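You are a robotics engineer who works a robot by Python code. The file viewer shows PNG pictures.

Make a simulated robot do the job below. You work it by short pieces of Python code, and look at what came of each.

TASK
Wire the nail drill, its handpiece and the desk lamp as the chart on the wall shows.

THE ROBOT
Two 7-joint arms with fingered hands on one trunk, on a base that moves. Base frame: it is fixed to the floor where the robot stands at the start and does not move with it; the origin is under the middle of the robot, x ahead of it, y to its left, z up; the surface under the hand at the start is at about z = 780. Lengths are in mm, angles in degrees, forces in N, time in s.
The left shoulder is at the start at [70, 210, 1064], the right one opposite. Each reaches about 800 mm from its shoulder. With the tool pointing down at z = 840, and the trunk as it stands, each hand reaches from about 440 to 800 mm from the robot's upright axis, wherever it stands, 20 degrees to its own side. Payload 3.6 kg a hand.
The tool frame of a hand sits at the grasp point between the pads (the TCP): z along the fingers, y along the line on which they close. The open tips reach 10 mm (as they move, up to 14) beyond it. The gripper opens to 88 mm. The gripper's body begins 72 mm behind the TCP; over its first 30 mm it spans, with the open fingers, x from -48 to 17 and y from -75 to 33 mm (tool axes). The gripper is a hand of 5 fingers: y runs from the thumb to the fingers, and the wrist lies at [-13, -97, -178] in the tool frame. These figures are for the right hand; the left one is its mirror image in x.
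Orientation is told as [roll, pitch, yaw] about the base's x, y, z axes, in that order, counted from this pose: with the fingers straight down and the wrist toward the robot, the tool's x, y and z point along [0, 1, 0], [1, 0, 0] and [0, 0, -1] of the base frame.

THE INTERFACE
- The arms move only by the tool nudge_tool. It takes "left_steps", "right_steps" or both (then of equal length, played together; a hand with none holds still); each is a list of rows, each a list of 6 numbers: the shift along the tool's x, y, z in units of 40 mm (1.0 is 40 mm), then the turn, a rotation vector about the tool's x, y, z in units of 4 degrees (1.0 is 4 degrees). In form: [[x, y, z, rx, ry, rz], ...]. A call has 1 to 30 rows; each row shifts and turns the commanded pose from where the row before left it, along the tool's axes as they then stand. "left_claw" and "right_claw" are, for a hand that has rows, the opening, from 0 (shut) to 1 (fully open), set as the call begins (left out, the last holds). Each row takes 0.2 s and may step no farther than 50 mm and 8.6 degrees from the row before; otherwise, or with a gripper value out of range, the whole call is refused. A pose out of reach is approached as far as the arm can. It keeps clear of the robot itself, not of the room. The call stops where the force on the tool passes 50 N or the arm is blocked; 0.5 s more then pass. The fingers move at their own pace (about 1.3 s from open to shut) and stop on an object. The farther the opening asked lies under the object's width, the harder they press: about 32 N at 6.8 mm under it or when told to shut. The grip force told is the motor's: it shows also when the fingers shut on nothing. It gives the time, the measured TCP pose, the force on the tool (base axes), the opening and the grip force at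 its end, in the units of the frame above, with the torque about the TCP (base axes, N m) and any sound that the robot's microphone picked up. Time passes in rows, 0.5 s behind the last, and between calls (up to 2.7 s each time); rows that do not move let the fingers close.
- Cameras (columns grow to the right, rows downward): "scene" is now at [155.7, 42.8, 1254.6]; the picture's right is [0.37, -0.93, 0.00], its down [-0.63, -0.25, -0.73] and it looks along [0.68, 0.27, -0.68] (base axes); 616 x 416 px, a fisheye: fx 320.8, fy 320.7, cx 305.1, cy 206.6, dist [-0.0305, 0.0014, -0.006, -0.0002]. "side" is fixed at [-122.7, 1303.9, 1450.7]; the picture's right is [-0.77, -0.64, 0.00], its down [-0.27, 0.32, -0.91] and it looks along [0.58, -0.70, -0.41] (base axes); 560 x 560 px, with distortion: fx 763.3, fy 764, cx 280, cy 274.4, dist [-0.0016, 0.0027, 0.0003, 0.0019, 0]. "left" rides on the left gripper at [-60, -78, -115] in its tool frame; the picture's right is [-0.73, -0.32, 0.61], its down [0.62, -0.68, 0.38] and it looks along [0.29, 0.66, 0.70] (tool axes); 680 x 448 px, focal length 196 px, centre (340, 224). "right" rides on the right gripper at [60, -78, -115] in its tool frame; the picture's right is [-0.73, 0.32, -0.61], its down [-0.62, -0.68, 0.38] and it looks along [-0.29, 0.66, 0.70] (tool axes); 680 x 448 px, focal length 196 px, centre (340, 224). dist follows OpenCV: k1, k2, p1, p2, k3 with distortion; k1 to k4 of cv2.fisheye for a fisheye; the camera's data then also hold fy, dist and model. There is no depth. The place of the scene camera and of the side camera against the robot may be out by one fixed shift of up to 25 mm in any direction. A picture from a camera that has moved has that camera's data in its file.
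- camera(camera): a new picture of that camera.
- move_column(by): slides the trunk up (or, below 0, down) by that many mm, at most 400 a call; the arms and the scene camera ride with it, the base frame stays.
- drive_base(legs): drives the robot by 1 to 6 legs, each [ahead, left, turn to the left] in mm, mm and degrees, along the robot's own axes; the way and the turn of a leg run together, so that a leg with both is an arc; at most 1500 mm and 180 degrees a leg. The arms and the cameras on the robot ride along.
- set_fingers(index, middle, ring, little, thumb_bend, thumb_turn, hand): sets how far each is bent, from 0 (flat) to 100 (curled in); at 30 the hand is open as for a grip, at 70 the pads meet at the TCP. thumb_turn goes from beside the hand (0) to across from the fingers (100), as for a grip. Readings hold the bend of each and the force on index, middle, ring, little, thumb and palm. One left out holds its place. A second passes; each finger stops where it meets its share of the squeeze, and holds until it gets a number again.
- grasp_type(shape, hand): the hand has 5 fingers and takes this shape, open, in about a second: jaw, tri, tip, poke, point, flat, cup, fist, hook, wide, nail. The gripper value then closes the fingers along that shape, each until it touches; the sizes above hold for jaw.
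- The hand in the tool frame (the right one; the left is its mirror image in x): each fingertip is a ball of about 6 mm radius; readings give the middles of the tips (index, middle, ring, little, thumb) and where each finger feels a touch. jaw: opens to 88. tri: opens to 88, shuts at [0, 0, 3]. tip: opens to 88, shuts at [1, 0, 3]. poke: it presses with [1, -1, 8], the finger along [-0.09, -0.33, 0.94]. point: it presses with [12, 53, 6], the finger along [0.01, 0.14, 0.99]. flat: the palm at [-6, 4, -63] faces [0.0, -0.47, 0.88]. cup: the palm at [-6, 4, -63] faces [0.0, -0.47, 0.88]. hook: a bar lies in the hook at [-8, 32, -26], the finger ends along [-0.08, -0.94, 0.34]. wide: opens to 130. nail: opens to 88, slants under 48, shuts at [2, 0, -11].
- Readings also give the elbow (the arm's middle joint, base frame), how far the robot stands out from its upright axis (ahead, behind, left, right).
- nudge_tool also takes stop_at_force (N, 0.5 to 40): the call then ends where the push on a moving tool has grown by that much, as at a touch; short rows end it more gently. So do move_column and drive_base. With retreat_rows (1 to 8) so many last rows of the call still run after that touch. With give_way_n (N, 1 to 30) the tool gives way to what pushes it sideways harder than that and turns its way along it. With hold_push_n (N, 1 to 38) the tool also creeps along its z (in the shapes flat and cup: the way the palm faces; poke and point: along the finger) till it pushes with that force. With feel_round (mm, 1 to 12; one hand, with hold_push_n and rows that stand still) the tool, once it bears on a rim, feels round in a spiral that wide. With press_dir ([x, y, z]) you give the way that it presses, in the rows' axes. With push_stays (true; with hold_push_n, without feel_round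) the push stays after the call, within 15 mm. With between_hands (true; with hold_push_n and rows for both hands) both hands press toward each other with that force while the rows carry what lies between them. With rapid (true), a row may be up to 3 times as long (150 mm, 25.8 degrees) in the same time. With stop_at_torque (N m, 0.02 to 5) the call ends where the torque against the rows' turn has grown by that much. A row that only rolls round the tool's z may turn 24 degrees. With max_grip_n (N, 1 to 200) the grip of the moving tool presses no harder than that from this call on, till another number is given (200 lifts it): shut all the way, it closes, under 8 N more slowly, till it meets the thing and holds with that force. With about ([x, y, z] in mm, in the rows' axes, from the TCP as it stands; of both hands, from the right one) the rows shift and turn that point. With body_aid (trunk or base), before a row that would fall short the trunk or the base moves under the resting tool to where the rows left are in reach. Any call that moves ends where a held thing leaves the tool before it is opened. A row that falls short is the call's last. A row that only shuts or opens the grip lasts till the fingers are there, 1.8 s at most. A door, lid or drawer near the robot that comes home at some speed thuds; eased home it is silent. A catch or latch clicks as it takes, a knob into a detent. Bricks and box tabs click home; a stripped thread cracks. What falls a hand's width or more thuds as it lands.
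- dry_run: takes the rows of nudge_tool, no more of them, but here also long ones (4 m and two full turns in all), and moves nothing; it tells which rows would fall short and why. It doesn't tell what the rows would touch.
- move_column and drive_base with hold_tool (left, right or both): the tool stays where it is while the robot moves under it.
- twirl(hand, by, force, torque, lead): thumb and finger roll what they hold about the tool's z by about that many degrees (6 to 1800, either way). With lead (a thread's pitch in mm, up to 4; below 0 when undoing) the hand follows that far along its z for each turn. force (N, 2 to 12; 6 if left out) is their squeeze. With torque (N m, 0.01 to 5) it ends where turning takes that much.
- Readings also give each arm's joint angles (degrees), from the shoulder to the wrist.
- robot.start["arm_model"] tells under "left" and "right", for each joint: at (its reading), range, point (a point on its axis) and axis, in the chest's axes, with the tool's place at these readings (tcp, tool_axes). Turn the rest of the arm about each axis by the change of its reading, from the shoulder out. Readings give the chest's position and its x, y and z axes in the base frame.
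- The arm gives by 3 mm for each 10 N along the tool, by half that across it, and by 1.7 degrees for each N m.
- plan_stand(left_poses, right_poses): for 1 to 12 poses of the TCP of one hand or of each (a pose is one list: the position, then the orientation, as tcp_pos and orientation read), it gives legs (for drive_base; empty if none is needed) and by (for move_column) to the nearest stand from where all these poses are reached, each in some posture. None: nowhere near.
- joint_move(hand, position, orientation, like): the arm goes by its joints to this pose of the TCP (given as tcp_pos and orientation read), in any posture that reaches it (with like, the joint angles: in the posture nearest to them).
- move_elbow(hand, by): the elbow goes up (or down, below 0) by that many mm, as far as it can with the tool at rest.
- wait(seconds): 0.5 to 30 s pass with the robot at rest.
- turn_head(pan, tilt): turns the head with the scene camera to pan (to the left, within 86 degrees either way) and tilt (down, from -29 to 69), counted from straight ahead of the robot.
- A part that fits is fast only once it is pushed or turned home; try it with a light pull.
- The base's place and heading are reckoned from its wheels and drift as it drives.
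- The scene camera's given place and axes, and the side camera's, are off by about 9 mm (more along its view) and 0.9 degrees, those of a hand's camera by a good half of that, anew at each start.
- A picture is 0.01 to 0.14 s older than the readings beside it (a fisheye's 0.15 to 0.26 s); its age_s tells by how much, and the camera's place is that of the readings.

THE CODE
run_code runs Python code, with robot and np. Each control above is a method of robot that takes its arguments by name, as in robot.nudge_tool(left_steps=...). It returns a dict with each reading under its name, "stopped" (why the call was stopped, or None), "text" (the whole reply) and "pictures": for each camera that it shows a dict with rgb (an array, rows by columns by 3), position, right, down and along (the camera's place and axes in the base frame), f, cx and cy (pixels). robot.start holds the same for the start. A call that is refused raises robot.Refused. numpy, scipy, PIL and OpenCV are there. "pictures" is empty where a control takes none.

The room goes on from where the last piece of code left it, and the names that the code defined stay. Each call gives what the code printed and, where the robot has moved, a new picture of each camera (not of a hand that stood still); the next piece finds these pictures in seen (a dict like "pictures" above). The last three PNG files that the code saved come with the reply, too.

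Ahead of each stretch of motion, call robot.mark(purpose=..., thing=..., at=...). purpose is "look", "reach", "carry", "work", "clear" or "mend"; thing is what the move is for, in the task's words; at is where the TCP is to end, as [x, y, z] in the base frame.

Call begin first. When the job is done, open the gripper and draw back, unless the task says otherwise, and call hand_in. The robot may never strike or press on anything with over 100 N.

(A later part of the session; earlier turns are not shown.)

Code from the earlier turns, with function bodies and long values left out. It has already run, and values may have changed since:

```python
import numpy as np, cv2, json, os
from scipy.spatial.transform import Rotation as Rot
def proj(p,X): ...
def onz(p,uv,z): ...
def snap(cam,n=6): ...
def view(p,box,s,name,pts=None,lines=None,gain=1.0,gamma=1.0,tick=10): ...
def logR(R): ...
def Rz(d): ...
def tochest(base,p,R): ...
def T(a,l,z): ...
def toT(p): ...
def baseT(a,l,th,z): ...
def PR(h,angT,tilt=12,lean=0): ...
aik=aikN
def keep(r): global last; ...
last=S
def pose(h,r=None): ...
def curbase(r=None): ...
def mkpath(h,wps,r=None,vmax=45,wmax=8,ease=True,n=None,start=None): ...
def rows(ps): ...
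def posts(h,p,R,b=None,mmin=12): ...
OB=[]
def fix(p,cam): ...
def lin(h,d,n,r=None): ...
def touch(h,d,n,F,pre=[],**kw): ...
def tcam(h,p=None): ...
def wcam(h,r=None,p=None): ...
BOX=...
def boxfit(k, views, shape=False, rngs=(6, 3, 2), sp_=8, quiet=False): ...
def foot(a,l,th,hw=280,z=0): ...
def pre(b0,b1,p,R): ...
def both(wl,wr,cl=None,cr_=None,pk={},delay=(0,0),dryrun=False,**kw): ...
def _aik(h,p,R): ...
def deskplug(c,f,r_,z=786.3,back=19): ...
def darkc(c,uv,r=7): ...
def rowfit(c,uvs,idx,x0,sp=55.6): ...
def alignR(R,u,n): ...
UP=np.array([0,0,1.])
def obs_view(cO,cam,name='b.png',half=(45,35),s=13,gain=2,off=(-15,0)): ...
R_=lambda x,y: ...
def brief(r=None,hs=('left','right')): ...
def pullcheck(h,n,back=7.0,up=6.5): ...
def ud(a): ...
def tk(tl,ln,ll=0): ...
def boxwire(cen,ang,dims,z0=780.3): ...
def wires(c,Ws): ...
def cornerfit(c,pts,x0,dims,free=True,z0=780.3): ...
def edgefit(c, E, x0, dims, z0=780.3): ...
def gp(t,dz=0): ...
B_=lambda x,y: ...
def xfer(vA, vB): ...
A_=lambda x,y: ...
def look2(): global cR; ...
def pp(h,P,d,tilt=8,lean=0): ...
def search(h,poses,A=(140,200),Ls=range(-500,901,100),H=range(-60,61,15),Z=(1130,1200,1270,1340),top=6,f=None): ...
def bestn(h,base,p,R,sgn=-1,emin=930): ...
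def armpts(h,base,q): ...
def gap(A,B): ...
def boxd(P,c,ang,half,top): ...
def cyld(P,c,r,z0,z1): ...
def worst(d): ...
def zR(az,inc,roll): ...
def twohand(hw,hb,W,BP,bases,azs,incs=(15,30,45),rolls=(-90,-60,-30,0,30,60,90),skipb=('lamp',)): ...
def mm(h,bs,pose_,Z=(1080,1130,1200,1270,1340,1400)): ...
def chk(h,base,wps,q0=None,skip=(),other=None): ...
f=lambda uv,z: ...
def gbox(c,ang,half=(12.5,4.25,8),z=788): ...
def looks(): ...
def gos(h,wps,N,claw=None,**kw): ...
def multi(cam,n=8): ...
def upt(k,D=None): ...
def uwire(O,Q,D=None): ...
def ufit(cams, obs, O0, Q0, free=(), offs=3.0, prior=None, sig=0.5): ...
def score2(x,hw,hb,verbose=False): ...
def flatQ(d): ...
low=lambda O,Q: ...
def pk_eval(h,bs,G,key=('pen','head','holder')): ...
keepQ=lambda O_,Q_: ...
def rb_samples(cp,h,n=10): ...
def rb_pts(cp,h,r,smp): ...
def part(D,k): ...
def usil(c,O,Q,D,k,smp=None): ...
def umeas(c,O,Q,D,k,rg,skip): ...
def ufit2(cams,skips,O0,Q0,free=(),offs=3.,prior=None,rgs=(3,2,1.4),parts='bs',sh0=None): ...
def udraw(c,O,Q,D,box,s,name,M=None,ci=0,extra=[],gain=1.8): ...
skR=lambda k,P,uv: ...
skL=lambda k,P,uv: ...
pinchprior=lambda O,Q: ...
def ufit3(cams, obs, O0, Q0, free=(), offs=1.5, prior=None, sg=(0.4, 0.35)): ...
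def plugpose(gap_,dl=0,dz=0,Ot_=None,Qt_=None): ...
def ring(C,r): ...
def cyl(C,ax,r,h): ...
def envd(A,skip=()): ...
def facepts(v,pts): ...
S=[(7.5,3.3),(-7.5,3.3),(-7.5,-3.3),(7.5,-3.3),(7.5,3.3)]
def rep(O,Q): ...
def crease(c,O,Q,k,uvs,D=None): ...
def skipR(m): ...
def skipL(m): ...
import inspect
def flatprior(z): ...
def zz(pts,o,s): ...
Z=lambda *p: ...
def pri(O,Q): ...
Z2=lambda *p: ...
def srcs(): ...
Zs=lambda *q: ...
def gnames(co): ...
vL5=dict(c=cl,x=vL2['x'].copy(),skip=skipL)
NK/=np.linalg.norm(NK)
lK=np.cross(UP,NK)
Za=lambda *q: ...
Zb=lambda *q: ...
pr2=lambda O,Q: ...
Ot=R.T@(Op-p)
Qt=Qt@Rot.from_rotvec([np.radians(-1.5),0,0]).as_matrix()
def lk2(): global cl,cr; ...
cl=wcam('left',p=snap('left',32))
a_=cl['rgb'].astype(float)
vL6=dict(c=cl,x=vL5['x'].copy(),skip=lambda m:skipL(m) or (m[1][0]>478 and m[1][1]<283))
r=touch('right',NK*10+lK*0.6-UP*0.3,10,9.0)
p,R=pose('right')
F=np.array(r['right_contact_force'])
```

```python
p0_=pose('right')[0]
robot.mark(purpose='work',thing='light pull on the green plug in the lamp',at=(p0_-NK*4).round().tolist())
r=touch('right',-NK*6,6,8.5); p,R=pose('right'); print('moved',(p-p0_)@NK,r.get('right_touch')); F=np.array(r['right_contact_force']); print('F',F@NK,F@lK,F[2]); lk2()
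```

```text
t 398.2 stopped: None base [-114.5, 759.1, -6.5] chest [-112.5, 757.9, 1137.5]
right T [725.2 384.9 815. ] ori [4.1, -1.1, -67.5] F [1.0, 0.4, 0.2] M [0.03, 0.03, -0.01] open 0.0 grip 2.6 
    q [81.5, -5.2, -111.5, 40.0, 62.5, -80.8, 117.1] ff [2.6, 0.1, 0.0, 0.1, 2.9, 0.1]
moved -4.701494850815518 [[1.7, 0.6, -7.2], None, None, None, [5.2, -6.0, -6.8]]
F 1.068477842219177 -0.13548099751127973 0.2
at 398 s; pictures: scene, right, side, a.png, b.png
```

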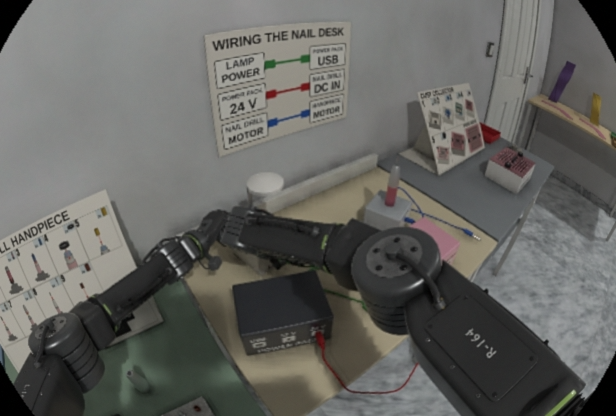

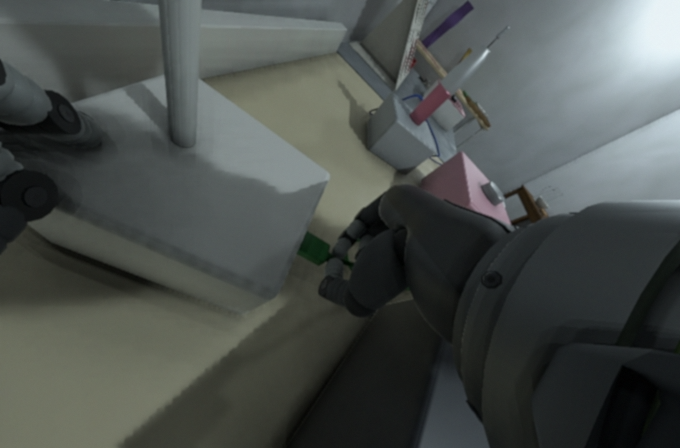

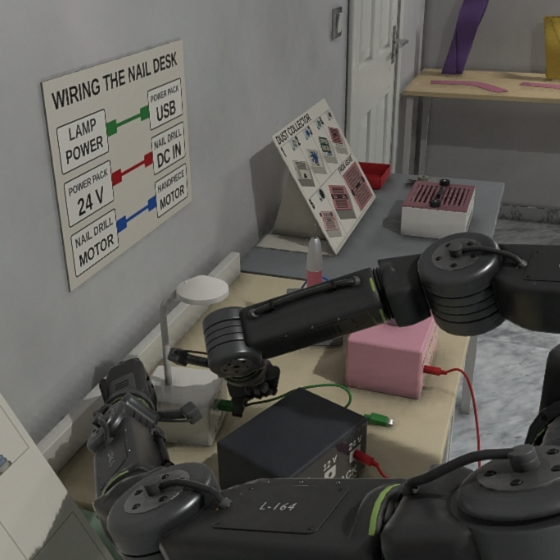

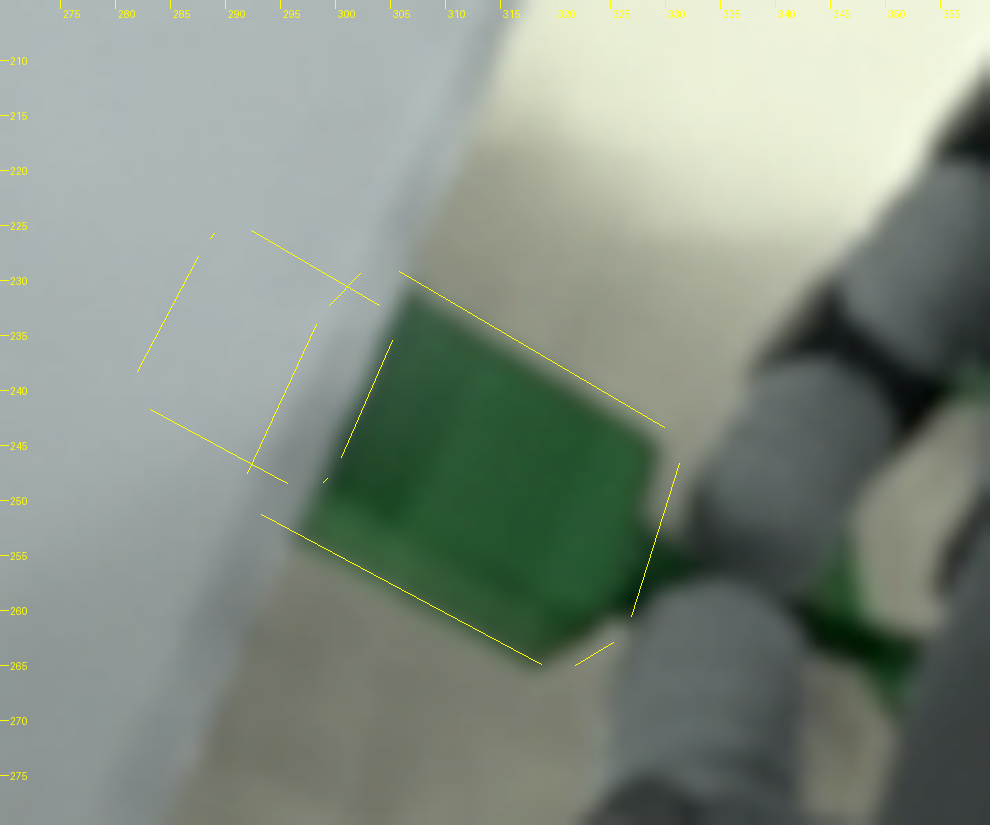

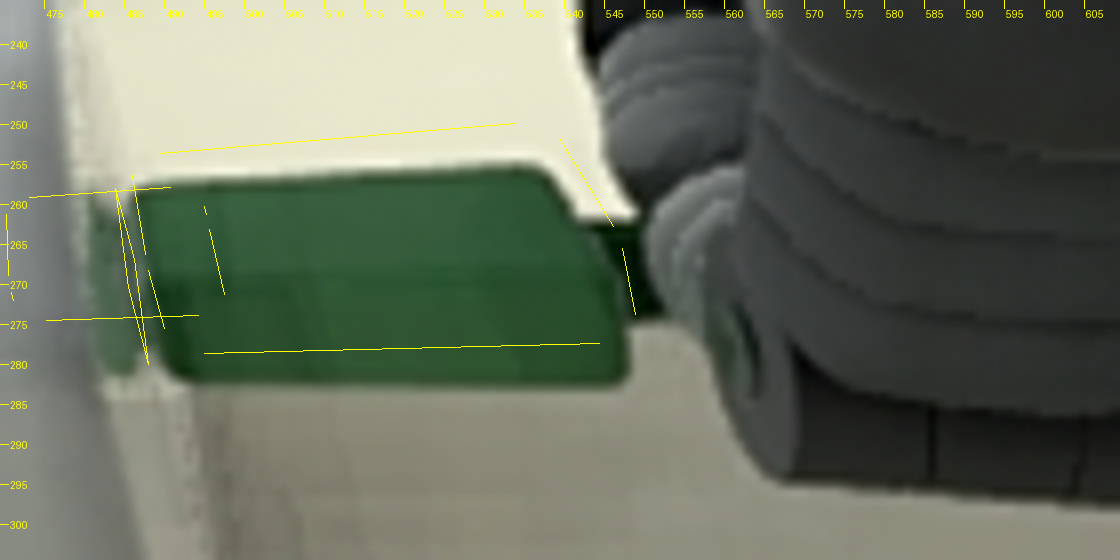

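```python
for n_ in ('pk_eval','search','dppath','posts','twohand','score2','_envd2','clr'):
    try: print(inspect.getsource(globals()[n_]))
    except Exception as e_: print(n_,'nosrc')
print({k_:{a_:(np.round(b_,1).tolist() if not isinstance(b_,dict) else '') for a_,b_ in v_.items()} for k_,v_ in BOX.items()}); print(OB if len(str(OB))<1500 else type(OB))
sc=fix(snap('scene',8),'scene'); ss=fix(snap('side',8),'side')
view(sc,(220,170,500,400),4,'a.png',gain=1.3,tick=20); view(ss,(200,330,500,520),4,'b.png',gain=1.3,tick=20)
```

```text
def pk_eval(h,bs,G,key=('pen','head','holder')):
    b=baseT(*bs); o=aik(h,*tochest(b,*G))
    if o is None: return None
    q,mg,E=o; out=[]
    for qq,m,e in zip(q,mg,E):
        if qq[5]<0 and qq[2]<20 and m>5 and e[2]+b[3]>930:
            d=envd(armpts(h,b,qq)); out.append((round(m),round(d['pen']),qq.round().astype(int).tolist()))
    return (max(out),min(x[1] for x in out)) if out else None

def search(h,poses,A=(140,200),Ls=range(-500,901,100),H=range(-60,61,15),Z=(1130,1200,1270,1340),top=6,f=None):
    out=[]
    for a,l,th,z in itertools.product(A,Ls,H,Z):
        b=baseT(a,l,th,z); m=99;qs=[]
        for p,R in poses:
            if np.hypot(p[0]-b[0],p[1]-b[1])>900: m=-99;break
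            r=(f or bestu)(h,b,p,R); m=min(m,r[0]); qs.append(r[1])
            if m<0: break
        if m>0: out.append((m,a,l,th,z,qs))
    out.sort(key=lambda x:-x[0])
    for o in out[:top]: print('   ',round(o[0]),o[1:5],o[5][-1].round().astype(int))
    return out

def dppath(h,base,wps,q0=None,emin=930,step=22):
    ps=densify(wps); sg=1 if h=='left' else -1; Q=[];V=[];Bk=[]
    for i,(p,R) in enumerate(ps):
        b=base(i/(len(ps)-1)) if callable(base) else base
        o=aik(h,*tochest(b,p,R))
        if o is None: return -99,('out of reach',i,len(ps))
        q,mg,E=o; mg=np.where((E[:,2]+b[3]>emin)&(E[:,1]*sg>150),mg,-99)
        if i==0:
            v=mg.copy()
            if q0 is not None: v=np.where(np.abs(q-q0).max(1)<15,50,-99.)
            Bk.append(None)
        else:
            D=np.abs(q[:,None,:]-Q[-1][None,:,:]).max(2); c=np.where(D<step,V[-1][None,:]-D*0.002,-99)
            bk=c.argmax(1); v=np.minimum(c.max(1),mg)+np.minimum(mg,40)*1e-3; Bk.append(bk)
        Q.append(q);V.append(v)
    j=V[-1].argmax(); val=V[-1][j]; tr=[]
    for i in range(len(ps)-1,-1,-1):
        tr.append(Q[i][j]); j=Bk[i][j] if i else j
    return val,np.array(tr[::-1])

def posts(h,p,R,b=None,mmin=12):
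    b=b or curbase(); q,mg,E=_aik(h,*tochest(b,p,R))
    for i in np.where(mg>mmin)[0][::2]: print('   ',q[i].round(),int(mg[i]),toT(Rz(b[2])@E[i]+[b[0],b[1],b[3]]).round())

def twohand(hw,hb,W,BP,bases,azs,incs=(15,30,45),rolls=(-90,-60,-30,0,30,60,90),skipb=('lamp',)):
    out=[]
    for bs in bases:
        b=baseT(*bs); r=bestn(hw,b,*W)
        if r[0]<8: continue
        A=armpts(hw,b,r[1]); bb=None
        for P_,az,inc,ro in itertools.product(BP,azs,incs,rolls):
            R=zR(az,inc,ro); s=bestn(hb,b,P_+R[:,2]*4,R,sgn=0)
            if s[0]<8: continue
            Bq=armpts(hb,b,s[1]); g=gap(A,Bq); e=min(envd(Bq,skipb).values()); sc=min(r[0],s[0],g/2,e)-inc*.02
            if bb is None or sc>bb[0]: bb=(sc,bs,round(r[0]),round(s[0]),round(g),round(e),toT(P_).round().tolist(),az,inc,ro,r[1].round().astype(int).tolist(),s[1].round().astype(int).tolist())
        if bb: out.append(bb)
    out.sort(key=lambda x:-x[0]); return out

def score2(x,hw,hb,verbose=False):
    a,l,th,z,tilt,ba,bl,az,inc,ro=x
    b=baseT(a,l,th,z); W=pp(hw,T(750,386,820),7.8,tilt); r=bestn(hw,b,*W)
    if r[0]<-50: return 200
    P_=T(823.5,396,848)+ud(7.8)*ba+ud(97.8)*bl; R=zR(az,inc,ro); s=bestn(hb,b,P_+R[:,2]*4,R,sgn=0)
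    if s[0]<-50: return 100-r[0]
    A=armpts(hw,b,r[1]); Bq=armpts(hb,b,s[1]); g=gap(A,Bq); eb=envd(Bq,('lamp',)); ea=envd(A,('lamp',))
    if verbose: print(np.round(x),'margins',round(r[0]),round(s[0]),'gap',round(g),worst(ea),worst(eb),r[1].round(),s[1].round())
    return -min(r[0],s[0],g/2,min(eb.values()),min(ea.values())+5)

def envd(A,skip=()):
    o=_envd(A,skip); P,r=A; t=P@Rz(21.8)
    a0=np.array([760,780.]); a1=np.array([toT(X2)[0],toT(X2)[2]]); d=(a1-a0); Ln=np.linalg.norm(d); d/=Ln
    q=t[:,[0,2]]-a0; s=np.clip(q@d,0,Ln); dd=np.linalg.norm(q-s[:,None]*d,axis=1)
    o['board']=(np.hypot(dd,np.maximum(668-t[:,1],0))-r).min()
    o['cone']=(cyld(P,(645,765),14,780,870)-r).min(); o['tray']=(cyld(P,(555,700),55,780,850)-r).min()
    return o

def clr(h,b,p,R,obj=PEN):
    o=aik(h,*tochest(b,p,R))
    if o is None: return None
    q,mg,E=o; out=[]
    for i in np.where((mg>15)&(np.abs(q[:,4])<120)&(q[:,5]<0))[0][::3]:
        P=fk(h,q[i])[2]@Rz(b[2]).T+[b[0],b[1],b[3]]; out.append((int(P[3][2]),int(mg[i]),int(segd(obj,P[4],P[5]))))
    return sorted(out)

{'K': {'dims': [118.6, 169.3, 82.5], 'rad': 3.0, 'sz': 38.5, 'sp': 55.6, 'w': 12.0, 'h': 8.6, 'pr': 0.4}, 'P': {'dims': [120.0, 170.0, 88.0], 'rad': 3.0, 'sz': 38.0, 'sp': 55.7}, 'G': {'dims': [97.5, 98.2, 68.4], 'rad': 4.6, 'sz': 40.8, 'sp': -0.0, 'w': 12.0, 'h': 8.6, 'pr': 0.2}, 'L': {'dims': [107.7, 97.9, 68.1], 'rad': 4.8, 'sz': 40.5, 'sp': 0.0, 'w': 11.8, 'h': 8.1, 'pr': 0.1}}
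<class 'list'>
at 398 s; pictures: a.png, b.png
```

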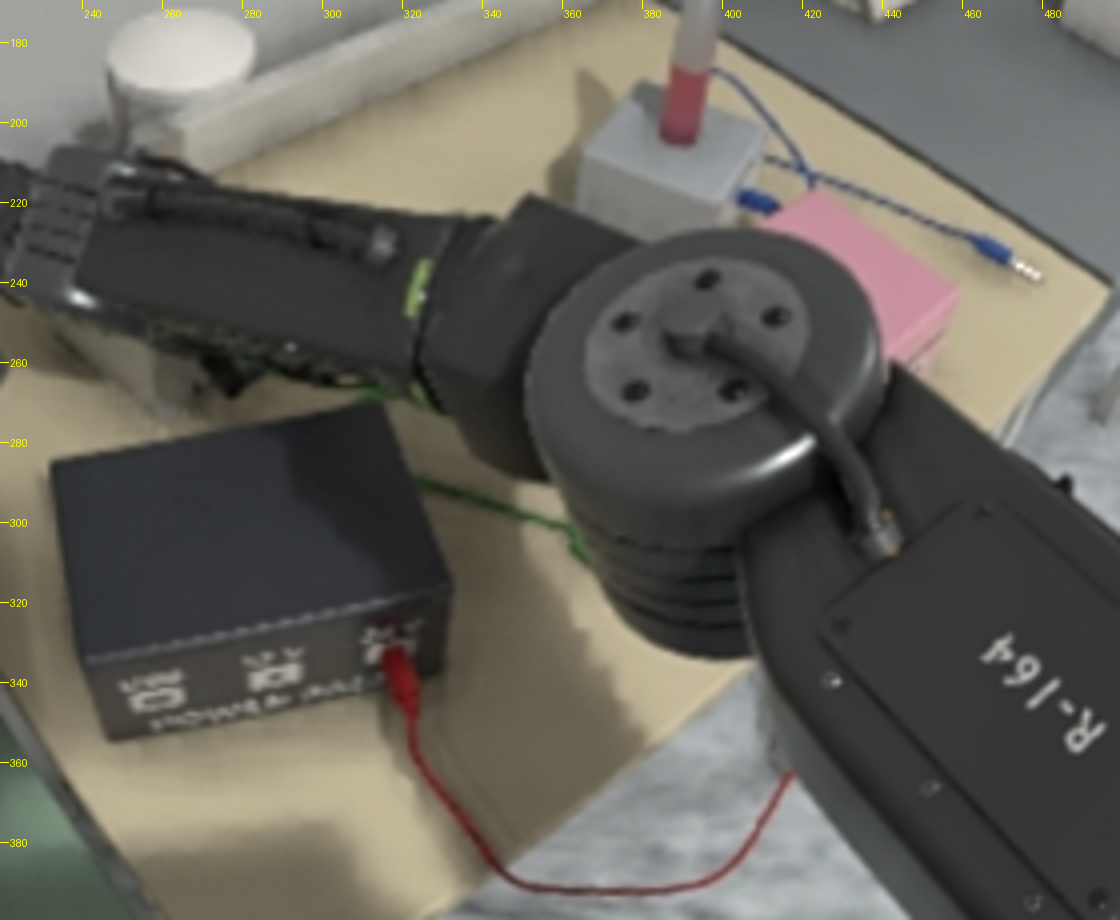

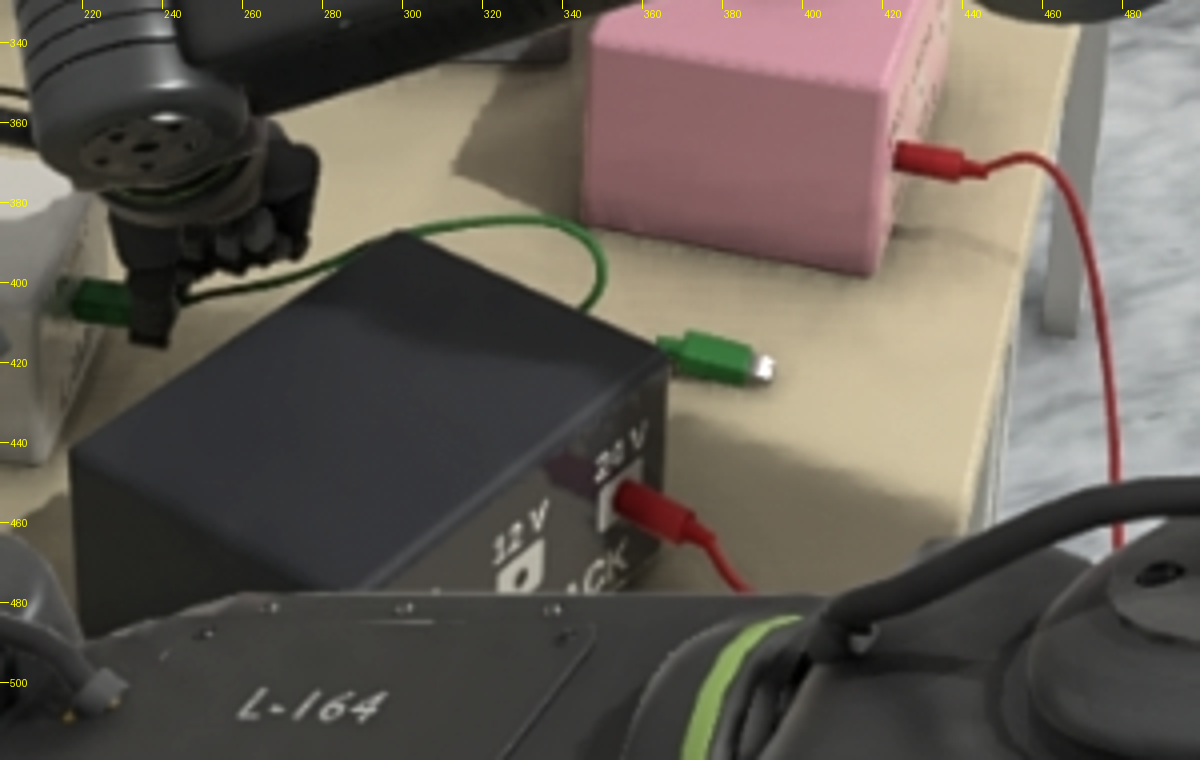

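```python
from scipy.optimize import differential_evolution
KF=T(624,470,780.3)-ud(-22)*59.3; KN=ud(-22); KL=ud(68)
KS=KF+KL*55.6+UP*38.5; print(toT(KS))
def camat(h,G):
    q=tcam(h,TCP_[h]); q=dict(q); q['position']=G[0]+G[1]@q['position']
    for k in('right','down','along'): q[k]=G[1]@q[k]
    return q
TCP_={h:snap(h,1) for h in('left','right')}
TCQ={h:tcam(h,TCP_[h]) for h in TCP_}
def camat(h,G):
    q=dict(TCQ[h]); q['position']=G[0]+G[1]@q['position']
    for k in('right','down','along'): q[k]=G[1]@q[k]
    return q
print(TCQ['right']['position'],TCQ['left']['position'])
PKR=np.array([1,-1,8.])
def sc3(x,verbose=False):
    a,l,th,z,bx,by,az,inc,ro=x; b=baseT(a,l,th,z)
    W=pp('left',KS-KN*36+UP*3,-22,6); r=bestn('left',b,*W)
    if r[0]<-50: return 300
    r0=bestn('left',b,*pp('left',T(563,325,787),200,8))
    P_=KF+KN*bx+KL*by+UP*82.5; Rb=zR(az,inc,ro); G=(P_-Rb@PKR,Rb); s=bestn('right',b,*G,sgn=0)
    if s[0]<-50: return 200-r[0]
    A=armpts('left',b,r[1]); Bq=armpts('right',b,s[1]); g=gap(A,Bq); eb=envd(Bq,('pack',))
    c=camat('right',G); d=c['position']-KS; uv=proj(c,[KS,KS-KN*35]); elv=np.degrees(np.arctan2(d[2],-d@KL))
    hand=np.array([G[0]+Rb@np.array(v) for v in([0,-40,-20],[-35,5,-25],[-48,0,-60],[5,-45,-45])]); low=(hand[:,2]-863).min()
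    vis=min(-(d@KN)+12,(38-elv)*3,(uv[:,0].min()-30)/2,(650-uv[:,0].max())/2,(uv[:,1].min()-15)/2,(433-uv[:,1].max())/2)
    if verbose: print(np.round(x),'mL',round(r[0]),'pick',round(r0[0]),'mR',round(s[0]),'gap',round(g),worst(eb),'low',round(low),'cam x,y,z',round(d@KN),round(d@KL),round(d[2]),'elev',round(elv),uv.round().tolist(),r[1].round(),s[1].round())
    return -min(r[0],r0[0],s[0],g*.8,min(eb.values()),vis,low+5)
import time; t0=time.time()
rs_=differential_evolution(sc3,[(130,200),(-50,420),(-25,45),(1100,1420),(30,108),(-50,60),(20,130),(15,75),(-80,80)],popsize=10,maxiter=45,seed=1,polish=False); sc3(rs_.x,True); print(rs_.fun,time.time()-t0)
```

```text
[589.85 543.77 818.8 ]
[  60.1   -78.21 -120.97] [ -62.24  -83.15 -114.  ]
[ 179.  117.   29. 1313.   93.  -48.   24.   24.  -36.] mL 24 pick 21 mR 36 gap 24 ('desk', 44) low 13 cam x,y,z -6 -203 123 elev 31 [[245.0, 154.0], [215.0, 123.0]] [  69.   27. -123.   76.   30.  -56.  132.] [ 31.  14. -66.  81. -15. -45.  46.]
-18.073214833313955 43.83921241760254
at 398 s; pictures: none, as the robot has not moved
```

```python
t0=time.time(); sols=[]
for sd_,bnd in ((2,(5,35)),(3,(-10,12))):
    rs_=differential_evolution(sc3,[(150,195),(0,260),bnd,(1200,1420),(60,108),(-45,40),(0,90),(10,60),(-70,30)],popsize=10,maxiter=50,seed=sd_,polish=False); sc3(rs_.x,True); sols.append(rs_.x); print(round(rs_.fun),round(time.time()-t0))
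MS=T(488,82,818.5); MN=ud(-1.5)
def bluem(a,l,th,z,lean=35,tilt=6):
    b=baseT(a,l,th,z); return round(bestn('right',b,*pp('right',T(537,-93,787),175,6))[0]), round(bestn('right',b,*pp('right',MS-MN*50,-1.5,tilt,lean))[0]),round(bestn('right',b,*pp('right',MS-MN*20,-1.5,tilt,lean))[0])
for x_ in sols:
    for z_ in(1270,1340,1400): print(x_[:3].round(),z_,[bluem(*x_[:3],z_,le_) for le_ in(0,20,35)])
print(last['trunk travel left (down, up)'])
```

```text
[ 167.   92.   24. 1230.  101.  -45.   15.   25.  -43.] mL 20 pick 38 mR 27 gap 24 ('desk', 44) low 13 cam x,y,z -7 -194 120 elev 32 [[238.0, 141.0], [205.0, 105.0]] [  80.   42. -123.   92.   35.  -61.  127.] [  72.    5. -110.   80.    9.  -54.   76.]
-18 49
[ 190.  170.    9. 1376.  102.  -45.   14.   26.  -44.] mL 25 pick 34 mR 19 gap 24 ('desk', 44) low 13 cam x,y,z -6 -194 118 elev 31 [[236.0, 138.0], [203.0, 101.0]] [ -5.   2.   7.  84. -28. -55.  67.] [ 38.  -4. -88.  55. -23. -32.  60.]
-18 92
[167.  92.  24.] 1270 [(37, 5, 5), (37, 7, 10), (37, 11, 13)]
[167.  92.  24.] 1340 [(43, 6, 5), (43, 10, 12), (43, 15, 17)]
[167.  92.  24.] 1400 [(43, 6, 7), (43, 13, 15), (43, 21, 23)]
[190. 170.   9.] 1270 [(31, 3, 2), (31, 5, 8), (31, 10, 12)]
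[190. 170.   9.] 1340 [(39, 1, 1), (39, 8, 9), (39, 15, 17)]
[190. 170.   9.] 1400 [(33, 2, 3), (33, 11, 13), (33, 22, 20)]
[-671.0, 269.0]
at 398 s; pictures: none, as the robot has not moved
```

```python
ML=ud(88.5); MF=MS+ML*55.7-UP*38; PKL=np.array([-1,-1,8.])
def sc4(x,verbose=False):
    a,l,th,z,bx,by,az,inc,ro,le=x; b=baseT(a,l,th,z)
    W=pp('right',MS-MN*25,-1.5,6,le); r=bestn('right',b,*W); r1=bestn('right',b,*pp('right',MS-MN*58,-1.5,6,le))
    if r[0]<-50: return 300
    P_=MF+MN*bx+ML*by; P_[2]=870; Rb=zR(az,inc,ro); G=(P_-Rb@PKL,Rb); s=bestn('left',b,*G,sgn=0)
    if s[0]<-50: return 200-r[0]
    A=armpts('right',b,r[1]); Bq=armpts('left',b,s[1]); g=gap(A,Bq); eb=envd(Bq,('pink',))
    c=camat('left',G); d=c['position']-MS; uv=proj(c,[MS,MS-MN*60]); elv=np.degrees(np.arctan2(d[2],d@ML))
    hand=np.array([G[0]+Rb@np.array(v) for v in([0,-40,-20],[35,5,-25],[48,0,-60],[-5,-45,-45])]); low=(hand[:,2]-870).min()
    vis=min(-(d@MN)+12,(45-elv)*3,(uv[:,0].min()-30)/2,(650-uv[:,0].max())/2,(uv[:,1].min()-15)/2,(433-uv[:,1].max())/2)
    if verbose: print(np.round(x),'mR',round(r[0]),round(r1[0]),'mL',round(s[0]),'gap',round(g),worst(eb),'low',round(low),'cam',round(d@MN),round(d@ML),round(d[2]),'elev',round(elv),uv.round().tolist(),r[1].round(),s[1].round())
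    return -min(r[0],r1[0],s[0],g*.8,min(eb.values()),vis,low+8)
t0=time.time()
for st in ((180,120,20),(190,130,10)):
    rs_=differential_evolution(lambda y:sc4(np.r_[st,1395,y]),[(20,108),(-60,40),(-100,10),(10,60),(-30,80),(25,40)],popsize=10,maxiter=35,seed=1,polish=False); sc4(np.r_[st,1395,rs_.x],True); print(round(rs_.fun),round(time.time()-t0))
    for z_ in (1290,1340,1390): sc3(np.r_[st,z_,101,-45,15,25,-43],True)
```

```text
[ 180.  120.   20. 1395.   21.   38.  -31.   45.   80.   40.] mR 25 23 mL 51 gap 44 ('knob', 37) low 16 cam -66 222 86 elev 21 [[365.0, 203.0], [369.0, 152.0]] [  41.   37. -118.  103.   20.  -56. -142.] [ 32.  28. -89.  85. -65.  21.  38.]
-23 26
[ 180  120   20 1290  101  -45   15   25  -43] mL 20 pick 42 mR 28 gap 24 ('desk', 44) low 13 cam x,y,z -7 -194 120 elev 32 [[236.0, 140.0], [203.0, 105.0]] [  74.   41. -127.   90.   29.  -60.  139.] [ 49.   5. -89.  75.  -7. -50.  58.]
[ 180  120   20 1340  101  -45   15   25  -43] mL 24 pick 27 mR 25 gap 24 ('desk', 44) low 13 cam x,y,z -7 -194 120 elev 32 [[236.0, 140.0], [203.0, 105.0]] [  62.   38. -118.   79.   24.  -57.  137.] [ 45.   2. -91.  63. -14. -43.  65.]
[ 180  120   20 1390  101  -45   15   25  -43] mL 31 pick -4 mR 18 gap 24 ('desk', 44) low 13 cam x,y,z -7 -194 120 elev 32 [[236.0, 140.0], [203.0, 105.0]] [  9.   9.  -9.  65. -23. -50.  71.] [ 40.  -5. -88.  47. -26. -33.  71.]
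[ 190.  130.   10. 1395.   32.   32.  -41.   32.   77.   40.] mR 24 22 mL 53 gap 49 ('knob', 23) low 20 cam -28 222 113 elev 27 [[360.0, 211.0], [370.0, 163.0]] [  46.   30. -123.  100.   23.  -55. -148.] [  39.   32.  -94.   88.  106.  -25. -119.]
-22 53
[ 190  130   10 1290  101  -45   15   25  -43] mL 17 pick 47 mR 18 gap 23 ('desk', 44) low 13 cam x,y,z -7 -194 120 elev 32 [[236.0, 140.0], [203.0, 105.0]] [ -2.  -5.  20. 100. -23. -64.  43.] [ 47.  -5. -90.  68.  -7. -45.  52.]
at 398 s; pictures: none, as the robot has not moved
```

```python
B1=baseT(180,120,20,1330); bN=curbase()
def mapb(G,bf,bt):
    Rm=Rz(bt[2]-bf[2]); return (Rm@(G[0]-[bf[0],bf[1],bf[3]])+[bt[0],bt[1],bt[3]],Rm@G[1])
Rb=zR(15,25,-43); GB=(KF+KN*101+KL*-45+UP*82.5-Rb@PKR,Rb)
GP=pp('left',T(563,325,787),200,8)
for nm,h,G in (('pick','left',GP),('brace','right',GB)):
    r_=bestn(h,B1,*G); print(nm,toT(G[0]).round(),round(r_[0]),r_[1].round(),r_[2].round()); G_=mapb(G,B1,bN); print('   in present stand',toT(G_[0]).round())
posts('left',*GP,b=B1,mmin=15)
```

```text
pick [565. 323. 775.] 31 [ 42.  21. -79.  56. 100. -49. -75.] [ 332.  488. 1113.]
   in present stand [585. 593. 583.]
brace [644. 412. 871.] 26 [ 46.   3. -91.  66. -13. -44.  63.] [ 518.   35. 1116.]
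   in present stand [704. 593. 678.]
    [ 27.  14. -44.  56.  70. -65. -77.] 16 [ 301.  443. 1071.]
    [ 31.  17. -54.  56.  78. -60. -75.] 20 [ 307.  459. 1081.]
    [ 35.  19. -64.  56.  87. -56. -75.] 25 [ 316.  472. 1093.]
    [ 39.  21. -74.  56.  96. -51. -75.] 30 [ 326.  483. 1106.]
    [ 44.  22. -85.  56. 105. -46. -76.] 30 [ 338.  491. 1120.]
    [ 49.  22. -96.  56. 116. -42. -78.] 30 [ 351.  496. 1134.]
    [  54.   21. -106.   56.  127.  -38.  -82.] 30 [ 364.  497. 1149.]
    [  58.   19. -117.   56.  141.  -34.  -88.] 23 [ 378.  495. 1163.]
    [  27.   14.  -44.   56. -110.   65.  103.] 16 [ 301.  443. 1071.]
    [  31.   17.  -54.   56. -102.   60.  105.] 20 [ 307.  459. 1081.]
    [ 35.  19. -64.  56. -93.  56. 105.] 25 [ 316.  472. 1093.]
    [ 39.  21. -74.  56. -84.  51. 105.] 30 [ 326.  483. 1106.]
    [ 44.  22. -85.  56. -75.  46. 104.] 30 [ 338.  491. 1120.]
    [ 49.  22. -96.  56. -64.  42. 102.] 30 [ 351.  496. 1134.]
    [  54.   21. -106.   56.  -53.   38.   98.] 30 [ 364.  497. 1149.]
    [  58.   19. -117.   56.  -39.   34.   92.] 30 [ 378.  495. 1163.]
    [  62.   17. -127.   56.  -24.   32.   85.] 20 [ 392.  489. 1176.]
at 398 s; pictures: none, as the robot has not moved
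```

```python
B1=baseT(180,120,20,1330); bN=curbase(); bH=(bN[0],bN[1],bN[2],1330)
WL1=(GP[0]+UP*165,PR('left',215,8,0)); WR1=(T(625,235,975),Rb)
WL0=pre(bN,B1,*WL1); WR0=pre(bN,B1,*WR1); print(toT(WL0[0]).round(),toT(WR0[0]).round())
pl_,Rl_=pose('left'); pr_,Rr_=pose('right')
def mid(Ra,Rb_,f): return Ra@Rot.from_rotvec(f*logR(Ra.T@Rb_)).as_matrix()
PL=[(pl_+UP*22+ud(100)*14,Rl_),(T(800,505,915),zR(-70,25,-25)),(T(690,570,945),PR('left',235,0,0)),WL0]
PRt=[(pr_+UP*22-NK*3,Rr_),(T(706,388,868),Rr_),(T(650,405,925),mid(Rr_,WR0[1],.35)),WR0]
ql=np.array(last['left_joint angles']); qr=np.array(last['right_joint angles'])
a_=chk('left',bN,[(pl_,Rl_)]+PL,q0=ql,skip=('lamp',)); b_=chk('right',bN,[(pr_,Rr_)]+PRt,q0=qr)
if not isinstance(a_[1],tuple): print(a_[1][::3].round().astype(int))
if not isinstance(b_[1],tuple): print(b_[1][::3].round().astype(int))
for h,G in(('left',WL0),('right',WR0)):
    for z_ in(1137,1230,1330): r_=bestn(h,(bN[0],bN[1],bN[2],z_),*G); print(h,z_,round(r_[0]),r_[1].round())
```

```text
[585. 593. 940.] [559. 490. 975.]
margin 25 end q [ 93  47 -98 113 106 -49 -14] {'pole': (21, 0.0), 'pack': (31, 0.0), 'board': (22, 0.04)}
margin 6 end q [ 128   28 -135  137   24  -55   98] {'head': (20, 0.15), 'pack': (14, 0.0), 'lamp': (28, 0.0), 'desk': (39, 0.0)}
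[[  64   18  -81   45   23   10   68]
 [  65   29  -80   66   32   -7   59]
 [  83   38  -98   88   34  -30   73]
 [  98   38 -111  102   46  -46   78]
 [ 113   34 -120  111   62  -56   83]
 [ 110   40 -117  115   66  -49   63]
 [ 105   45 -112  116   77  -43   39]
 [  94   48  -98  115   90  -48   11]
 [  93   47  -98  113  106  -49  -14]]
[[  85   -8 -123   39   75  -77  118]
 [ 102   -6 -138   57   93  -72  125]
 [ 109    3 -133   81   76  -72  127]
 [ 116   10 -134   99   63  -69  125]
 [ 120   14 -134  113   51  -67  122]
 [ 121   20 -132  124   39  -67  113]
 [ 125   25 -134  132   29  -60  105]]
left 1137 31 [ 93.  47. -98. 113. 106. -49. -14.]
left 1230 35 [  81.   46. -100.  109.   97.  -42.  -17.]
left 1330 46 [  68.   41. -101.   98.   93.  -35.  -25.]
right 1137 7 [ 131.   24. -138.  137.   22.  -53.  104.]
right 1230 12 [ 105.   29. -133.  132.    8.  -63.   96.]
right 1330 24 [ 18.  33. -55. 120.  -4. -57.  26.]
at 398 s; pictures: none, as the robot has not moved
```

```python
PRt=[(pr_+UP*22-NK*3,Rr_),(T(704,387,868),Rr_),(T(625,385,925),mid(Rr_,WR0[1],.7))]
b_=chk('right',bN,[(pr_,Rr_)]+PRt,q0=qr)
def pairgap(qa,qb,ba,bb=None):
    n=25; ia=np.linspace(0,len(qa)-1,n).round().astype(int); ib=np.linspace(0,len(qb)-1,n).round().astype(int)
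    return [int(gap(armpts('left',ba,qa[i]),armpts('right',bb or ba,qb[j]))) for i,j in zip(ia,ib)]
print(pairgap(a_[1],b_[1],bN))
qL=bestn('left',bH,*WL0)[1]; qR=b_[1][-1]
def arcbase(b0,b1,t):
    d=b1[2]-b0[2]; v=np.array([b1[0]-b0[0],b1[1]-b0[1],0]); 
    ch=Rz(d*(t-1)/2)@v*(np.sin(np.radians(d*t/2))/np.sin(np.radians(d/2)) if abs(d)>1e-3 else t)
    return (b0[0]+ch[0],b0[1]+ch[1],b0[2]+d*t,b1[3])
for t_ in np.linspace(0,1,7):
    b=arcbase(bH,B1,t_); AL=armpts('left',b,qL); AR=armpts('right',b,qR); th_=np.radians(b[2]-21.8); ta=toT(np.array([b[0],b[1],0]))
    print(ta[:2].round(),round(b[2]-21.8),'front a',round(ta[0]+132*np.cos(th_)+160*abs(np.sin(th_))+100),worst(envd(AL)),worst(envd(AR)),round(gap(AL,AR)))
both(PL,PRt,dryrun=True,pk=dict(vmax=24,wmax=7))
```

```text
margin 6 end q [ 110   31 -128  115   31  -61  100] {'head': (19, 0.2), 'pack': (14, 0.0), 'lamp': (28, 0.0), 'desk': (39, 0.0)}
[24, 35, 32, 32, 22, 23, 17, 9, 6, 5, 4, 5, 8, 10, 13, 10, 15, 22, 17, 24, 18, 25, 32, 29, 38]
[177. 745.] -28 front a 469 ('desk', 44) ('desk', 44) 147
[141. 645.] -20 front a 420 ('desk', 44) ('desk', 44) 147
[119. 540.] -12 front a 381 ('desk', 44) ('desk', 44) 147
[112. 432.] -4 front a 355 ('desk', 44) ('desk', 44) 147
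[120. 325.] 4 front a 362 ('desk', 44) ('desk', 44) 147
[143. 221.] 12 front a 405 ('desk', 44) ('desk', 44) 147
[180. 120.] 20 front a 459 ('desk', 44) ('desk', 44) 147
23 every row is in reach
left fingertips at the last pose, as now bent (base frame): [[323.0, 765.0, 931.0], [337.0, 772.0, 971.0], [351.0, 777.0, 976.0], [361.0, 780.0, 981.0], [324.0, 770.0, 968.0]]
right fingertips at the last pose, as now bent (base frame): [[438.0, 594.0, 934.0], [420.0, 588.0, 968.0], [416.0, 575.0, 975.0], [415.0, 566.0, 980.0], [424.0, 593.0, 931.0]]
at 398 s; pictures: scene, side
```

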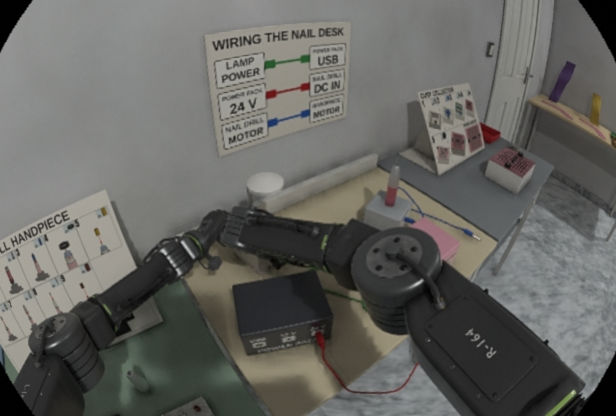

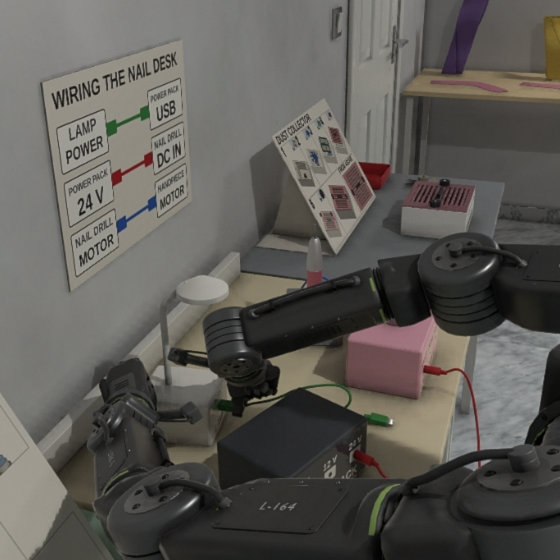

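```python
PL=[(pl_+UP*22+ud(100)*16,Rl_),(T(805,520,912),zR(-70,28,-25)),(T(695,590,942),PR('left',235,0,0)),WL0]
PRt=[(pr_+UP*22-NK*3,Rr_),(T(704,385,868),Rr_),(T(625,370,925),mid(Rr_,WR0[1],.7))]
def timed(psL,psR,dL,dR,b,qL0,qR0,skipl=(),skipr=()):
    n=max(len(psL)+dL,len(psR)+dR); g=lambda ps,d,i:ps[int(np.clip(i-d,0,len(ps)-1))]; out=[]; q=dict(left=np.array(qL0,float),right=np.array(qR0,float)); w={}
    for i in range(n):
        for h,ps,d in(('left',psL,dL),('right',psR,dR)):
            o=aik(h,*tochest(b,*g(ps,d,i))); k=(np.abs(o[0]-q[h]).max(1)-np.minimum(o[1],15)*.5).argmin(); q[h]=o[0][k]
        AL=armpts('left',b,q['left']); AR=armpts('right',b,q['right']); out.append(int(gap(AL,AR)))
        for nm,A,sk in(('L',AL,skipl),('R',AR,skipr)):
            for k,v in envd(A,sk).items():
                if v<w.get(nm+k,(40,))[0]: w[nm+k]=(round(v),i)
    print(n,out,w,q['left'].round(),q['right'].round())
psL=mkpath('left',PL,n=22); psR=mkpath('right',PRt,n=16)
timed(psL,psR,6,1,bN,ql,qr,skipl=('lamp',))
rL=[[0]*6]*6+rows(psL); rR=[[0]*6]+rows(psR); rR+=[[0]*6]*(len(rL)-len(rR))
print(np.abs(np.array(rL)).max(0),np.abs(np.array(rR)).max(0)); print(robot.dry_run(left_steps=rL,right_steps=rR)['text'][:100])
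```

```text
29 [24, 24, 32, 45, 61, 76, 86, 86, 84, 78, 73, 68, 64, 63, 64, 68, 73, 87, 100, 106, 100, 92, 84, 77, 70, 64, 58, 54, 51] {'Lpole': (21, 0), 'Lpack': (31, 6), 'Lboard': (22, 7), 'Rhead': (20, 3), 'Rpack': (14, 0), 'Rlamp': (28, 0), 'Rdesk': (39, 1)} [ 93.  47. -98. 113. 106. -49. -14.] [ 114.   30. -134.  114.   31.  -57.  103.]
[0.22 0.83 0.73 1.3  1.16 1.55] [0.51 0.06 0.65 0.34 0.02 1.4 ]
every row is in reach
left fingertips at the last pose, as now bent (base frame): [[323.0, 765.0, 93
at 398 s; pictures: scene, side
```

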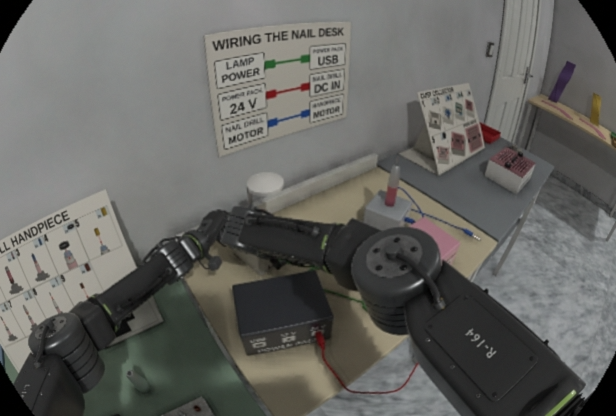

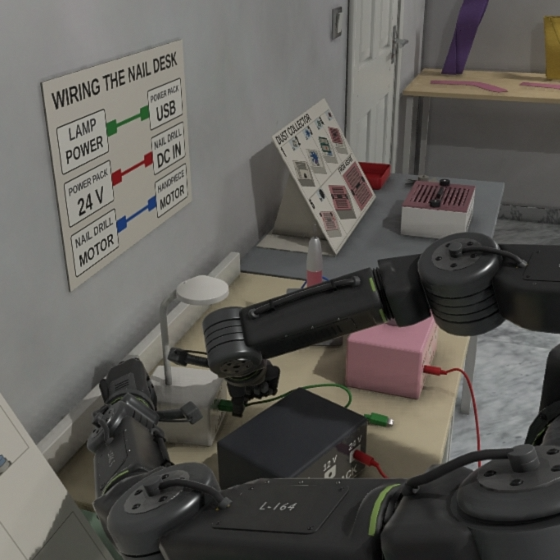

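```python
robot.mark(purpose='clear',thing='green USB plug seated in the lamp',at=PRt[-1][0].round().tolist())
r=keep(robot.nudge_tool(left_steps=rL,right_steps=rR,right_claw=0.25)); brief(r)
sc=fix(snap('scene',6),'scene'); view(sc,(200,170,480,400),4,'a.png',gain=1.3,tick=20)
```

```text
t 405.7 stopped: None base [-114.5, 759.1, -6.5] chest [-110.1, 755.8, 1136.6]
left T [586.2 593.  933.5] ori [-8.4, 0.4, -81.5] F [-0.3, -0.7, 0.3] M [-0.01, 0.01, 0.0] open 0.0 grip 0.1 
    q [85.2, 47.6, -89.2, 113.3, 100.9, -54.0, -11.5] ff [0.0, 0.0, 0.0, 0.1, 0.0, 0.0]
right T [623.1 370.  924.4] ori [-8.0, -17.5, 2.3] F [-0.6, -0.2, 0.4] M [-0.01, 0.0, 0.02] open 21.7 grip 0.0 
    q [108.7, 34.8, -126.0, 115.0, 30.5, -61.0, 97.2] ff [0.0, 0.1, 0.0, 0.0, 0.0, 0.0]
at 406 s; pictures: scene, right, left, side, a.png
```

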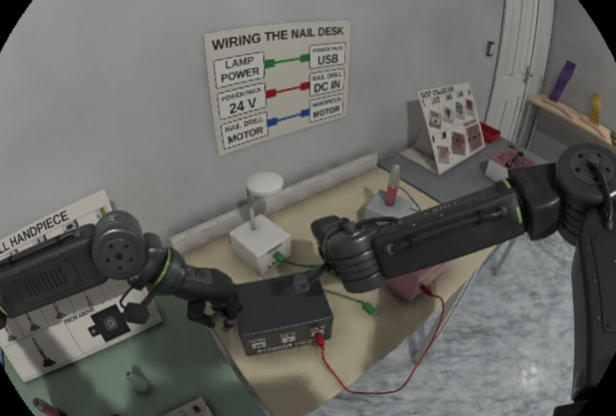

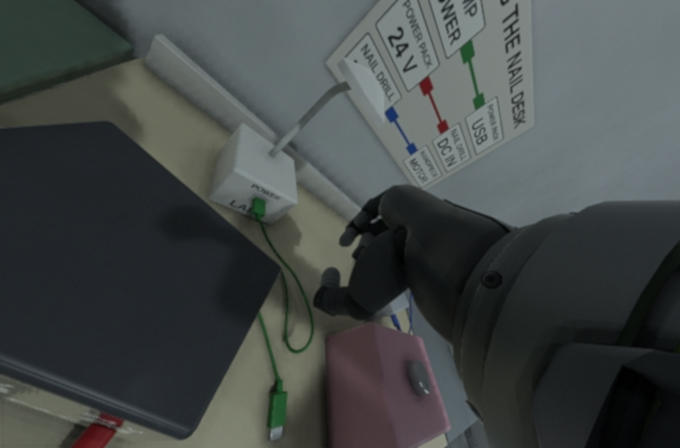

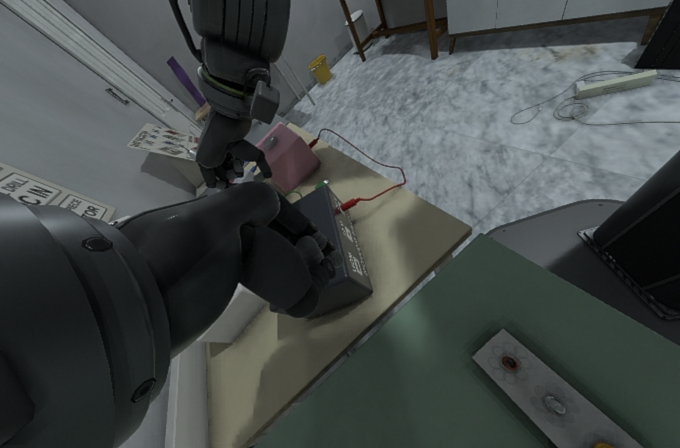

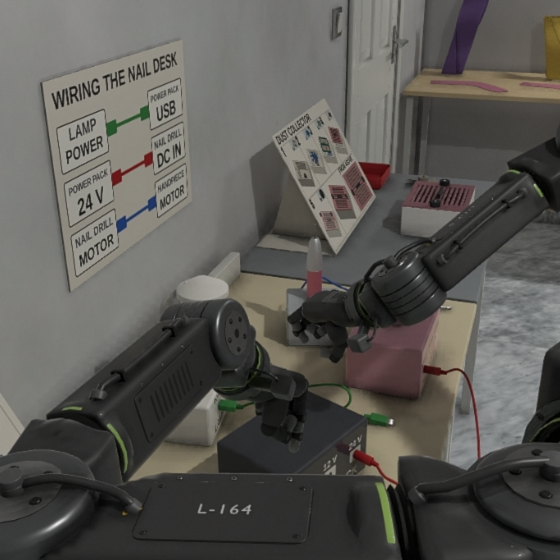

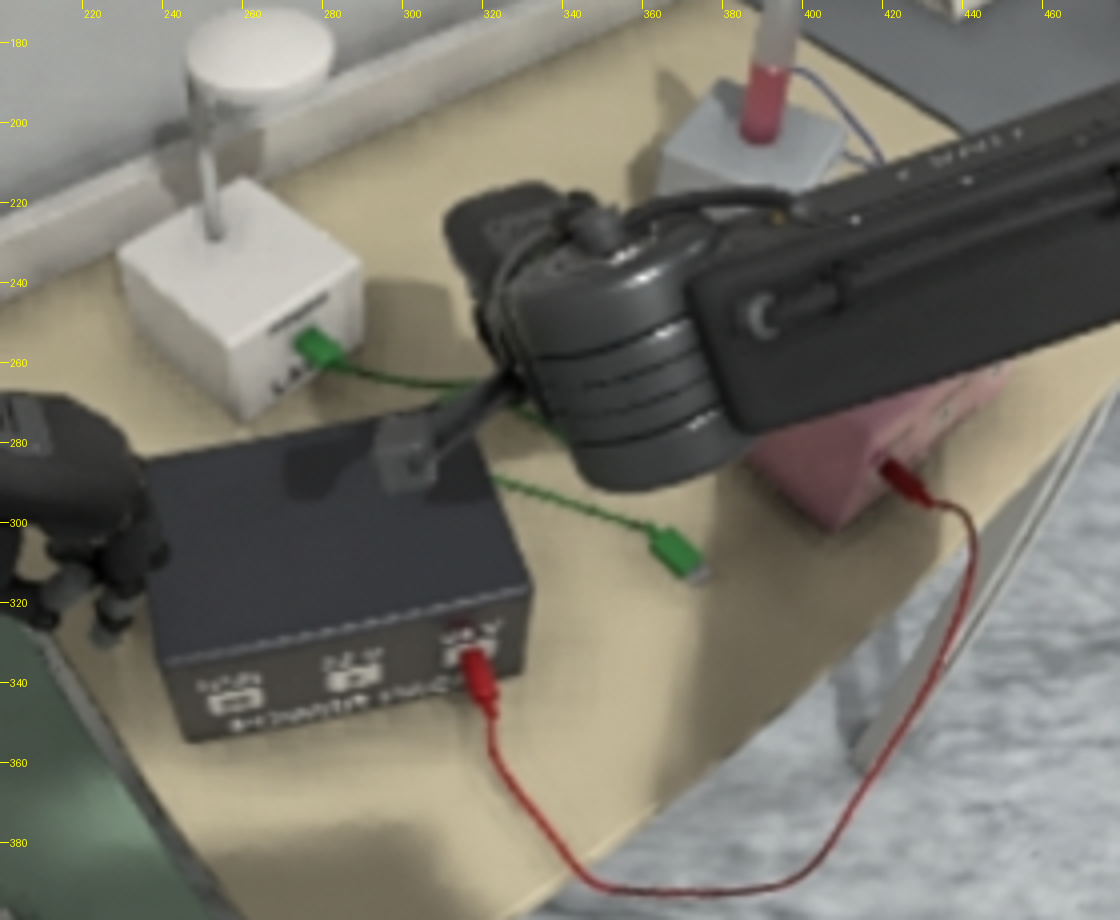

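```python
cr=wcam('right',p=snap('right',10)); cl=wcam('left',p=snap('left',10))
print('floor things',[toT(x).round().tolist() for x in onz(cl,[(513,121),(575,90),(560,118),(660,125)],0)])
view(cr,(230,180,350,448),4,'a.png',gain=2,gamma=.8,tick=10); view(cr,(250,370,310,448),13,'b.png',gain=2,gamma=.9,tick=5)
view(cl,(290,170,400,330),6,'c.png',gain=2,gamma=.8,tick=10)
```

```text
floor things [[-576.0, 88.0, 0.0], [-845.0, 216.0, 0.0], [-642.0, 269.0, 0.0], [-672.0, 582.0, 0.0]]
at 406 s; pictures: a.png, b.png, c.png
```

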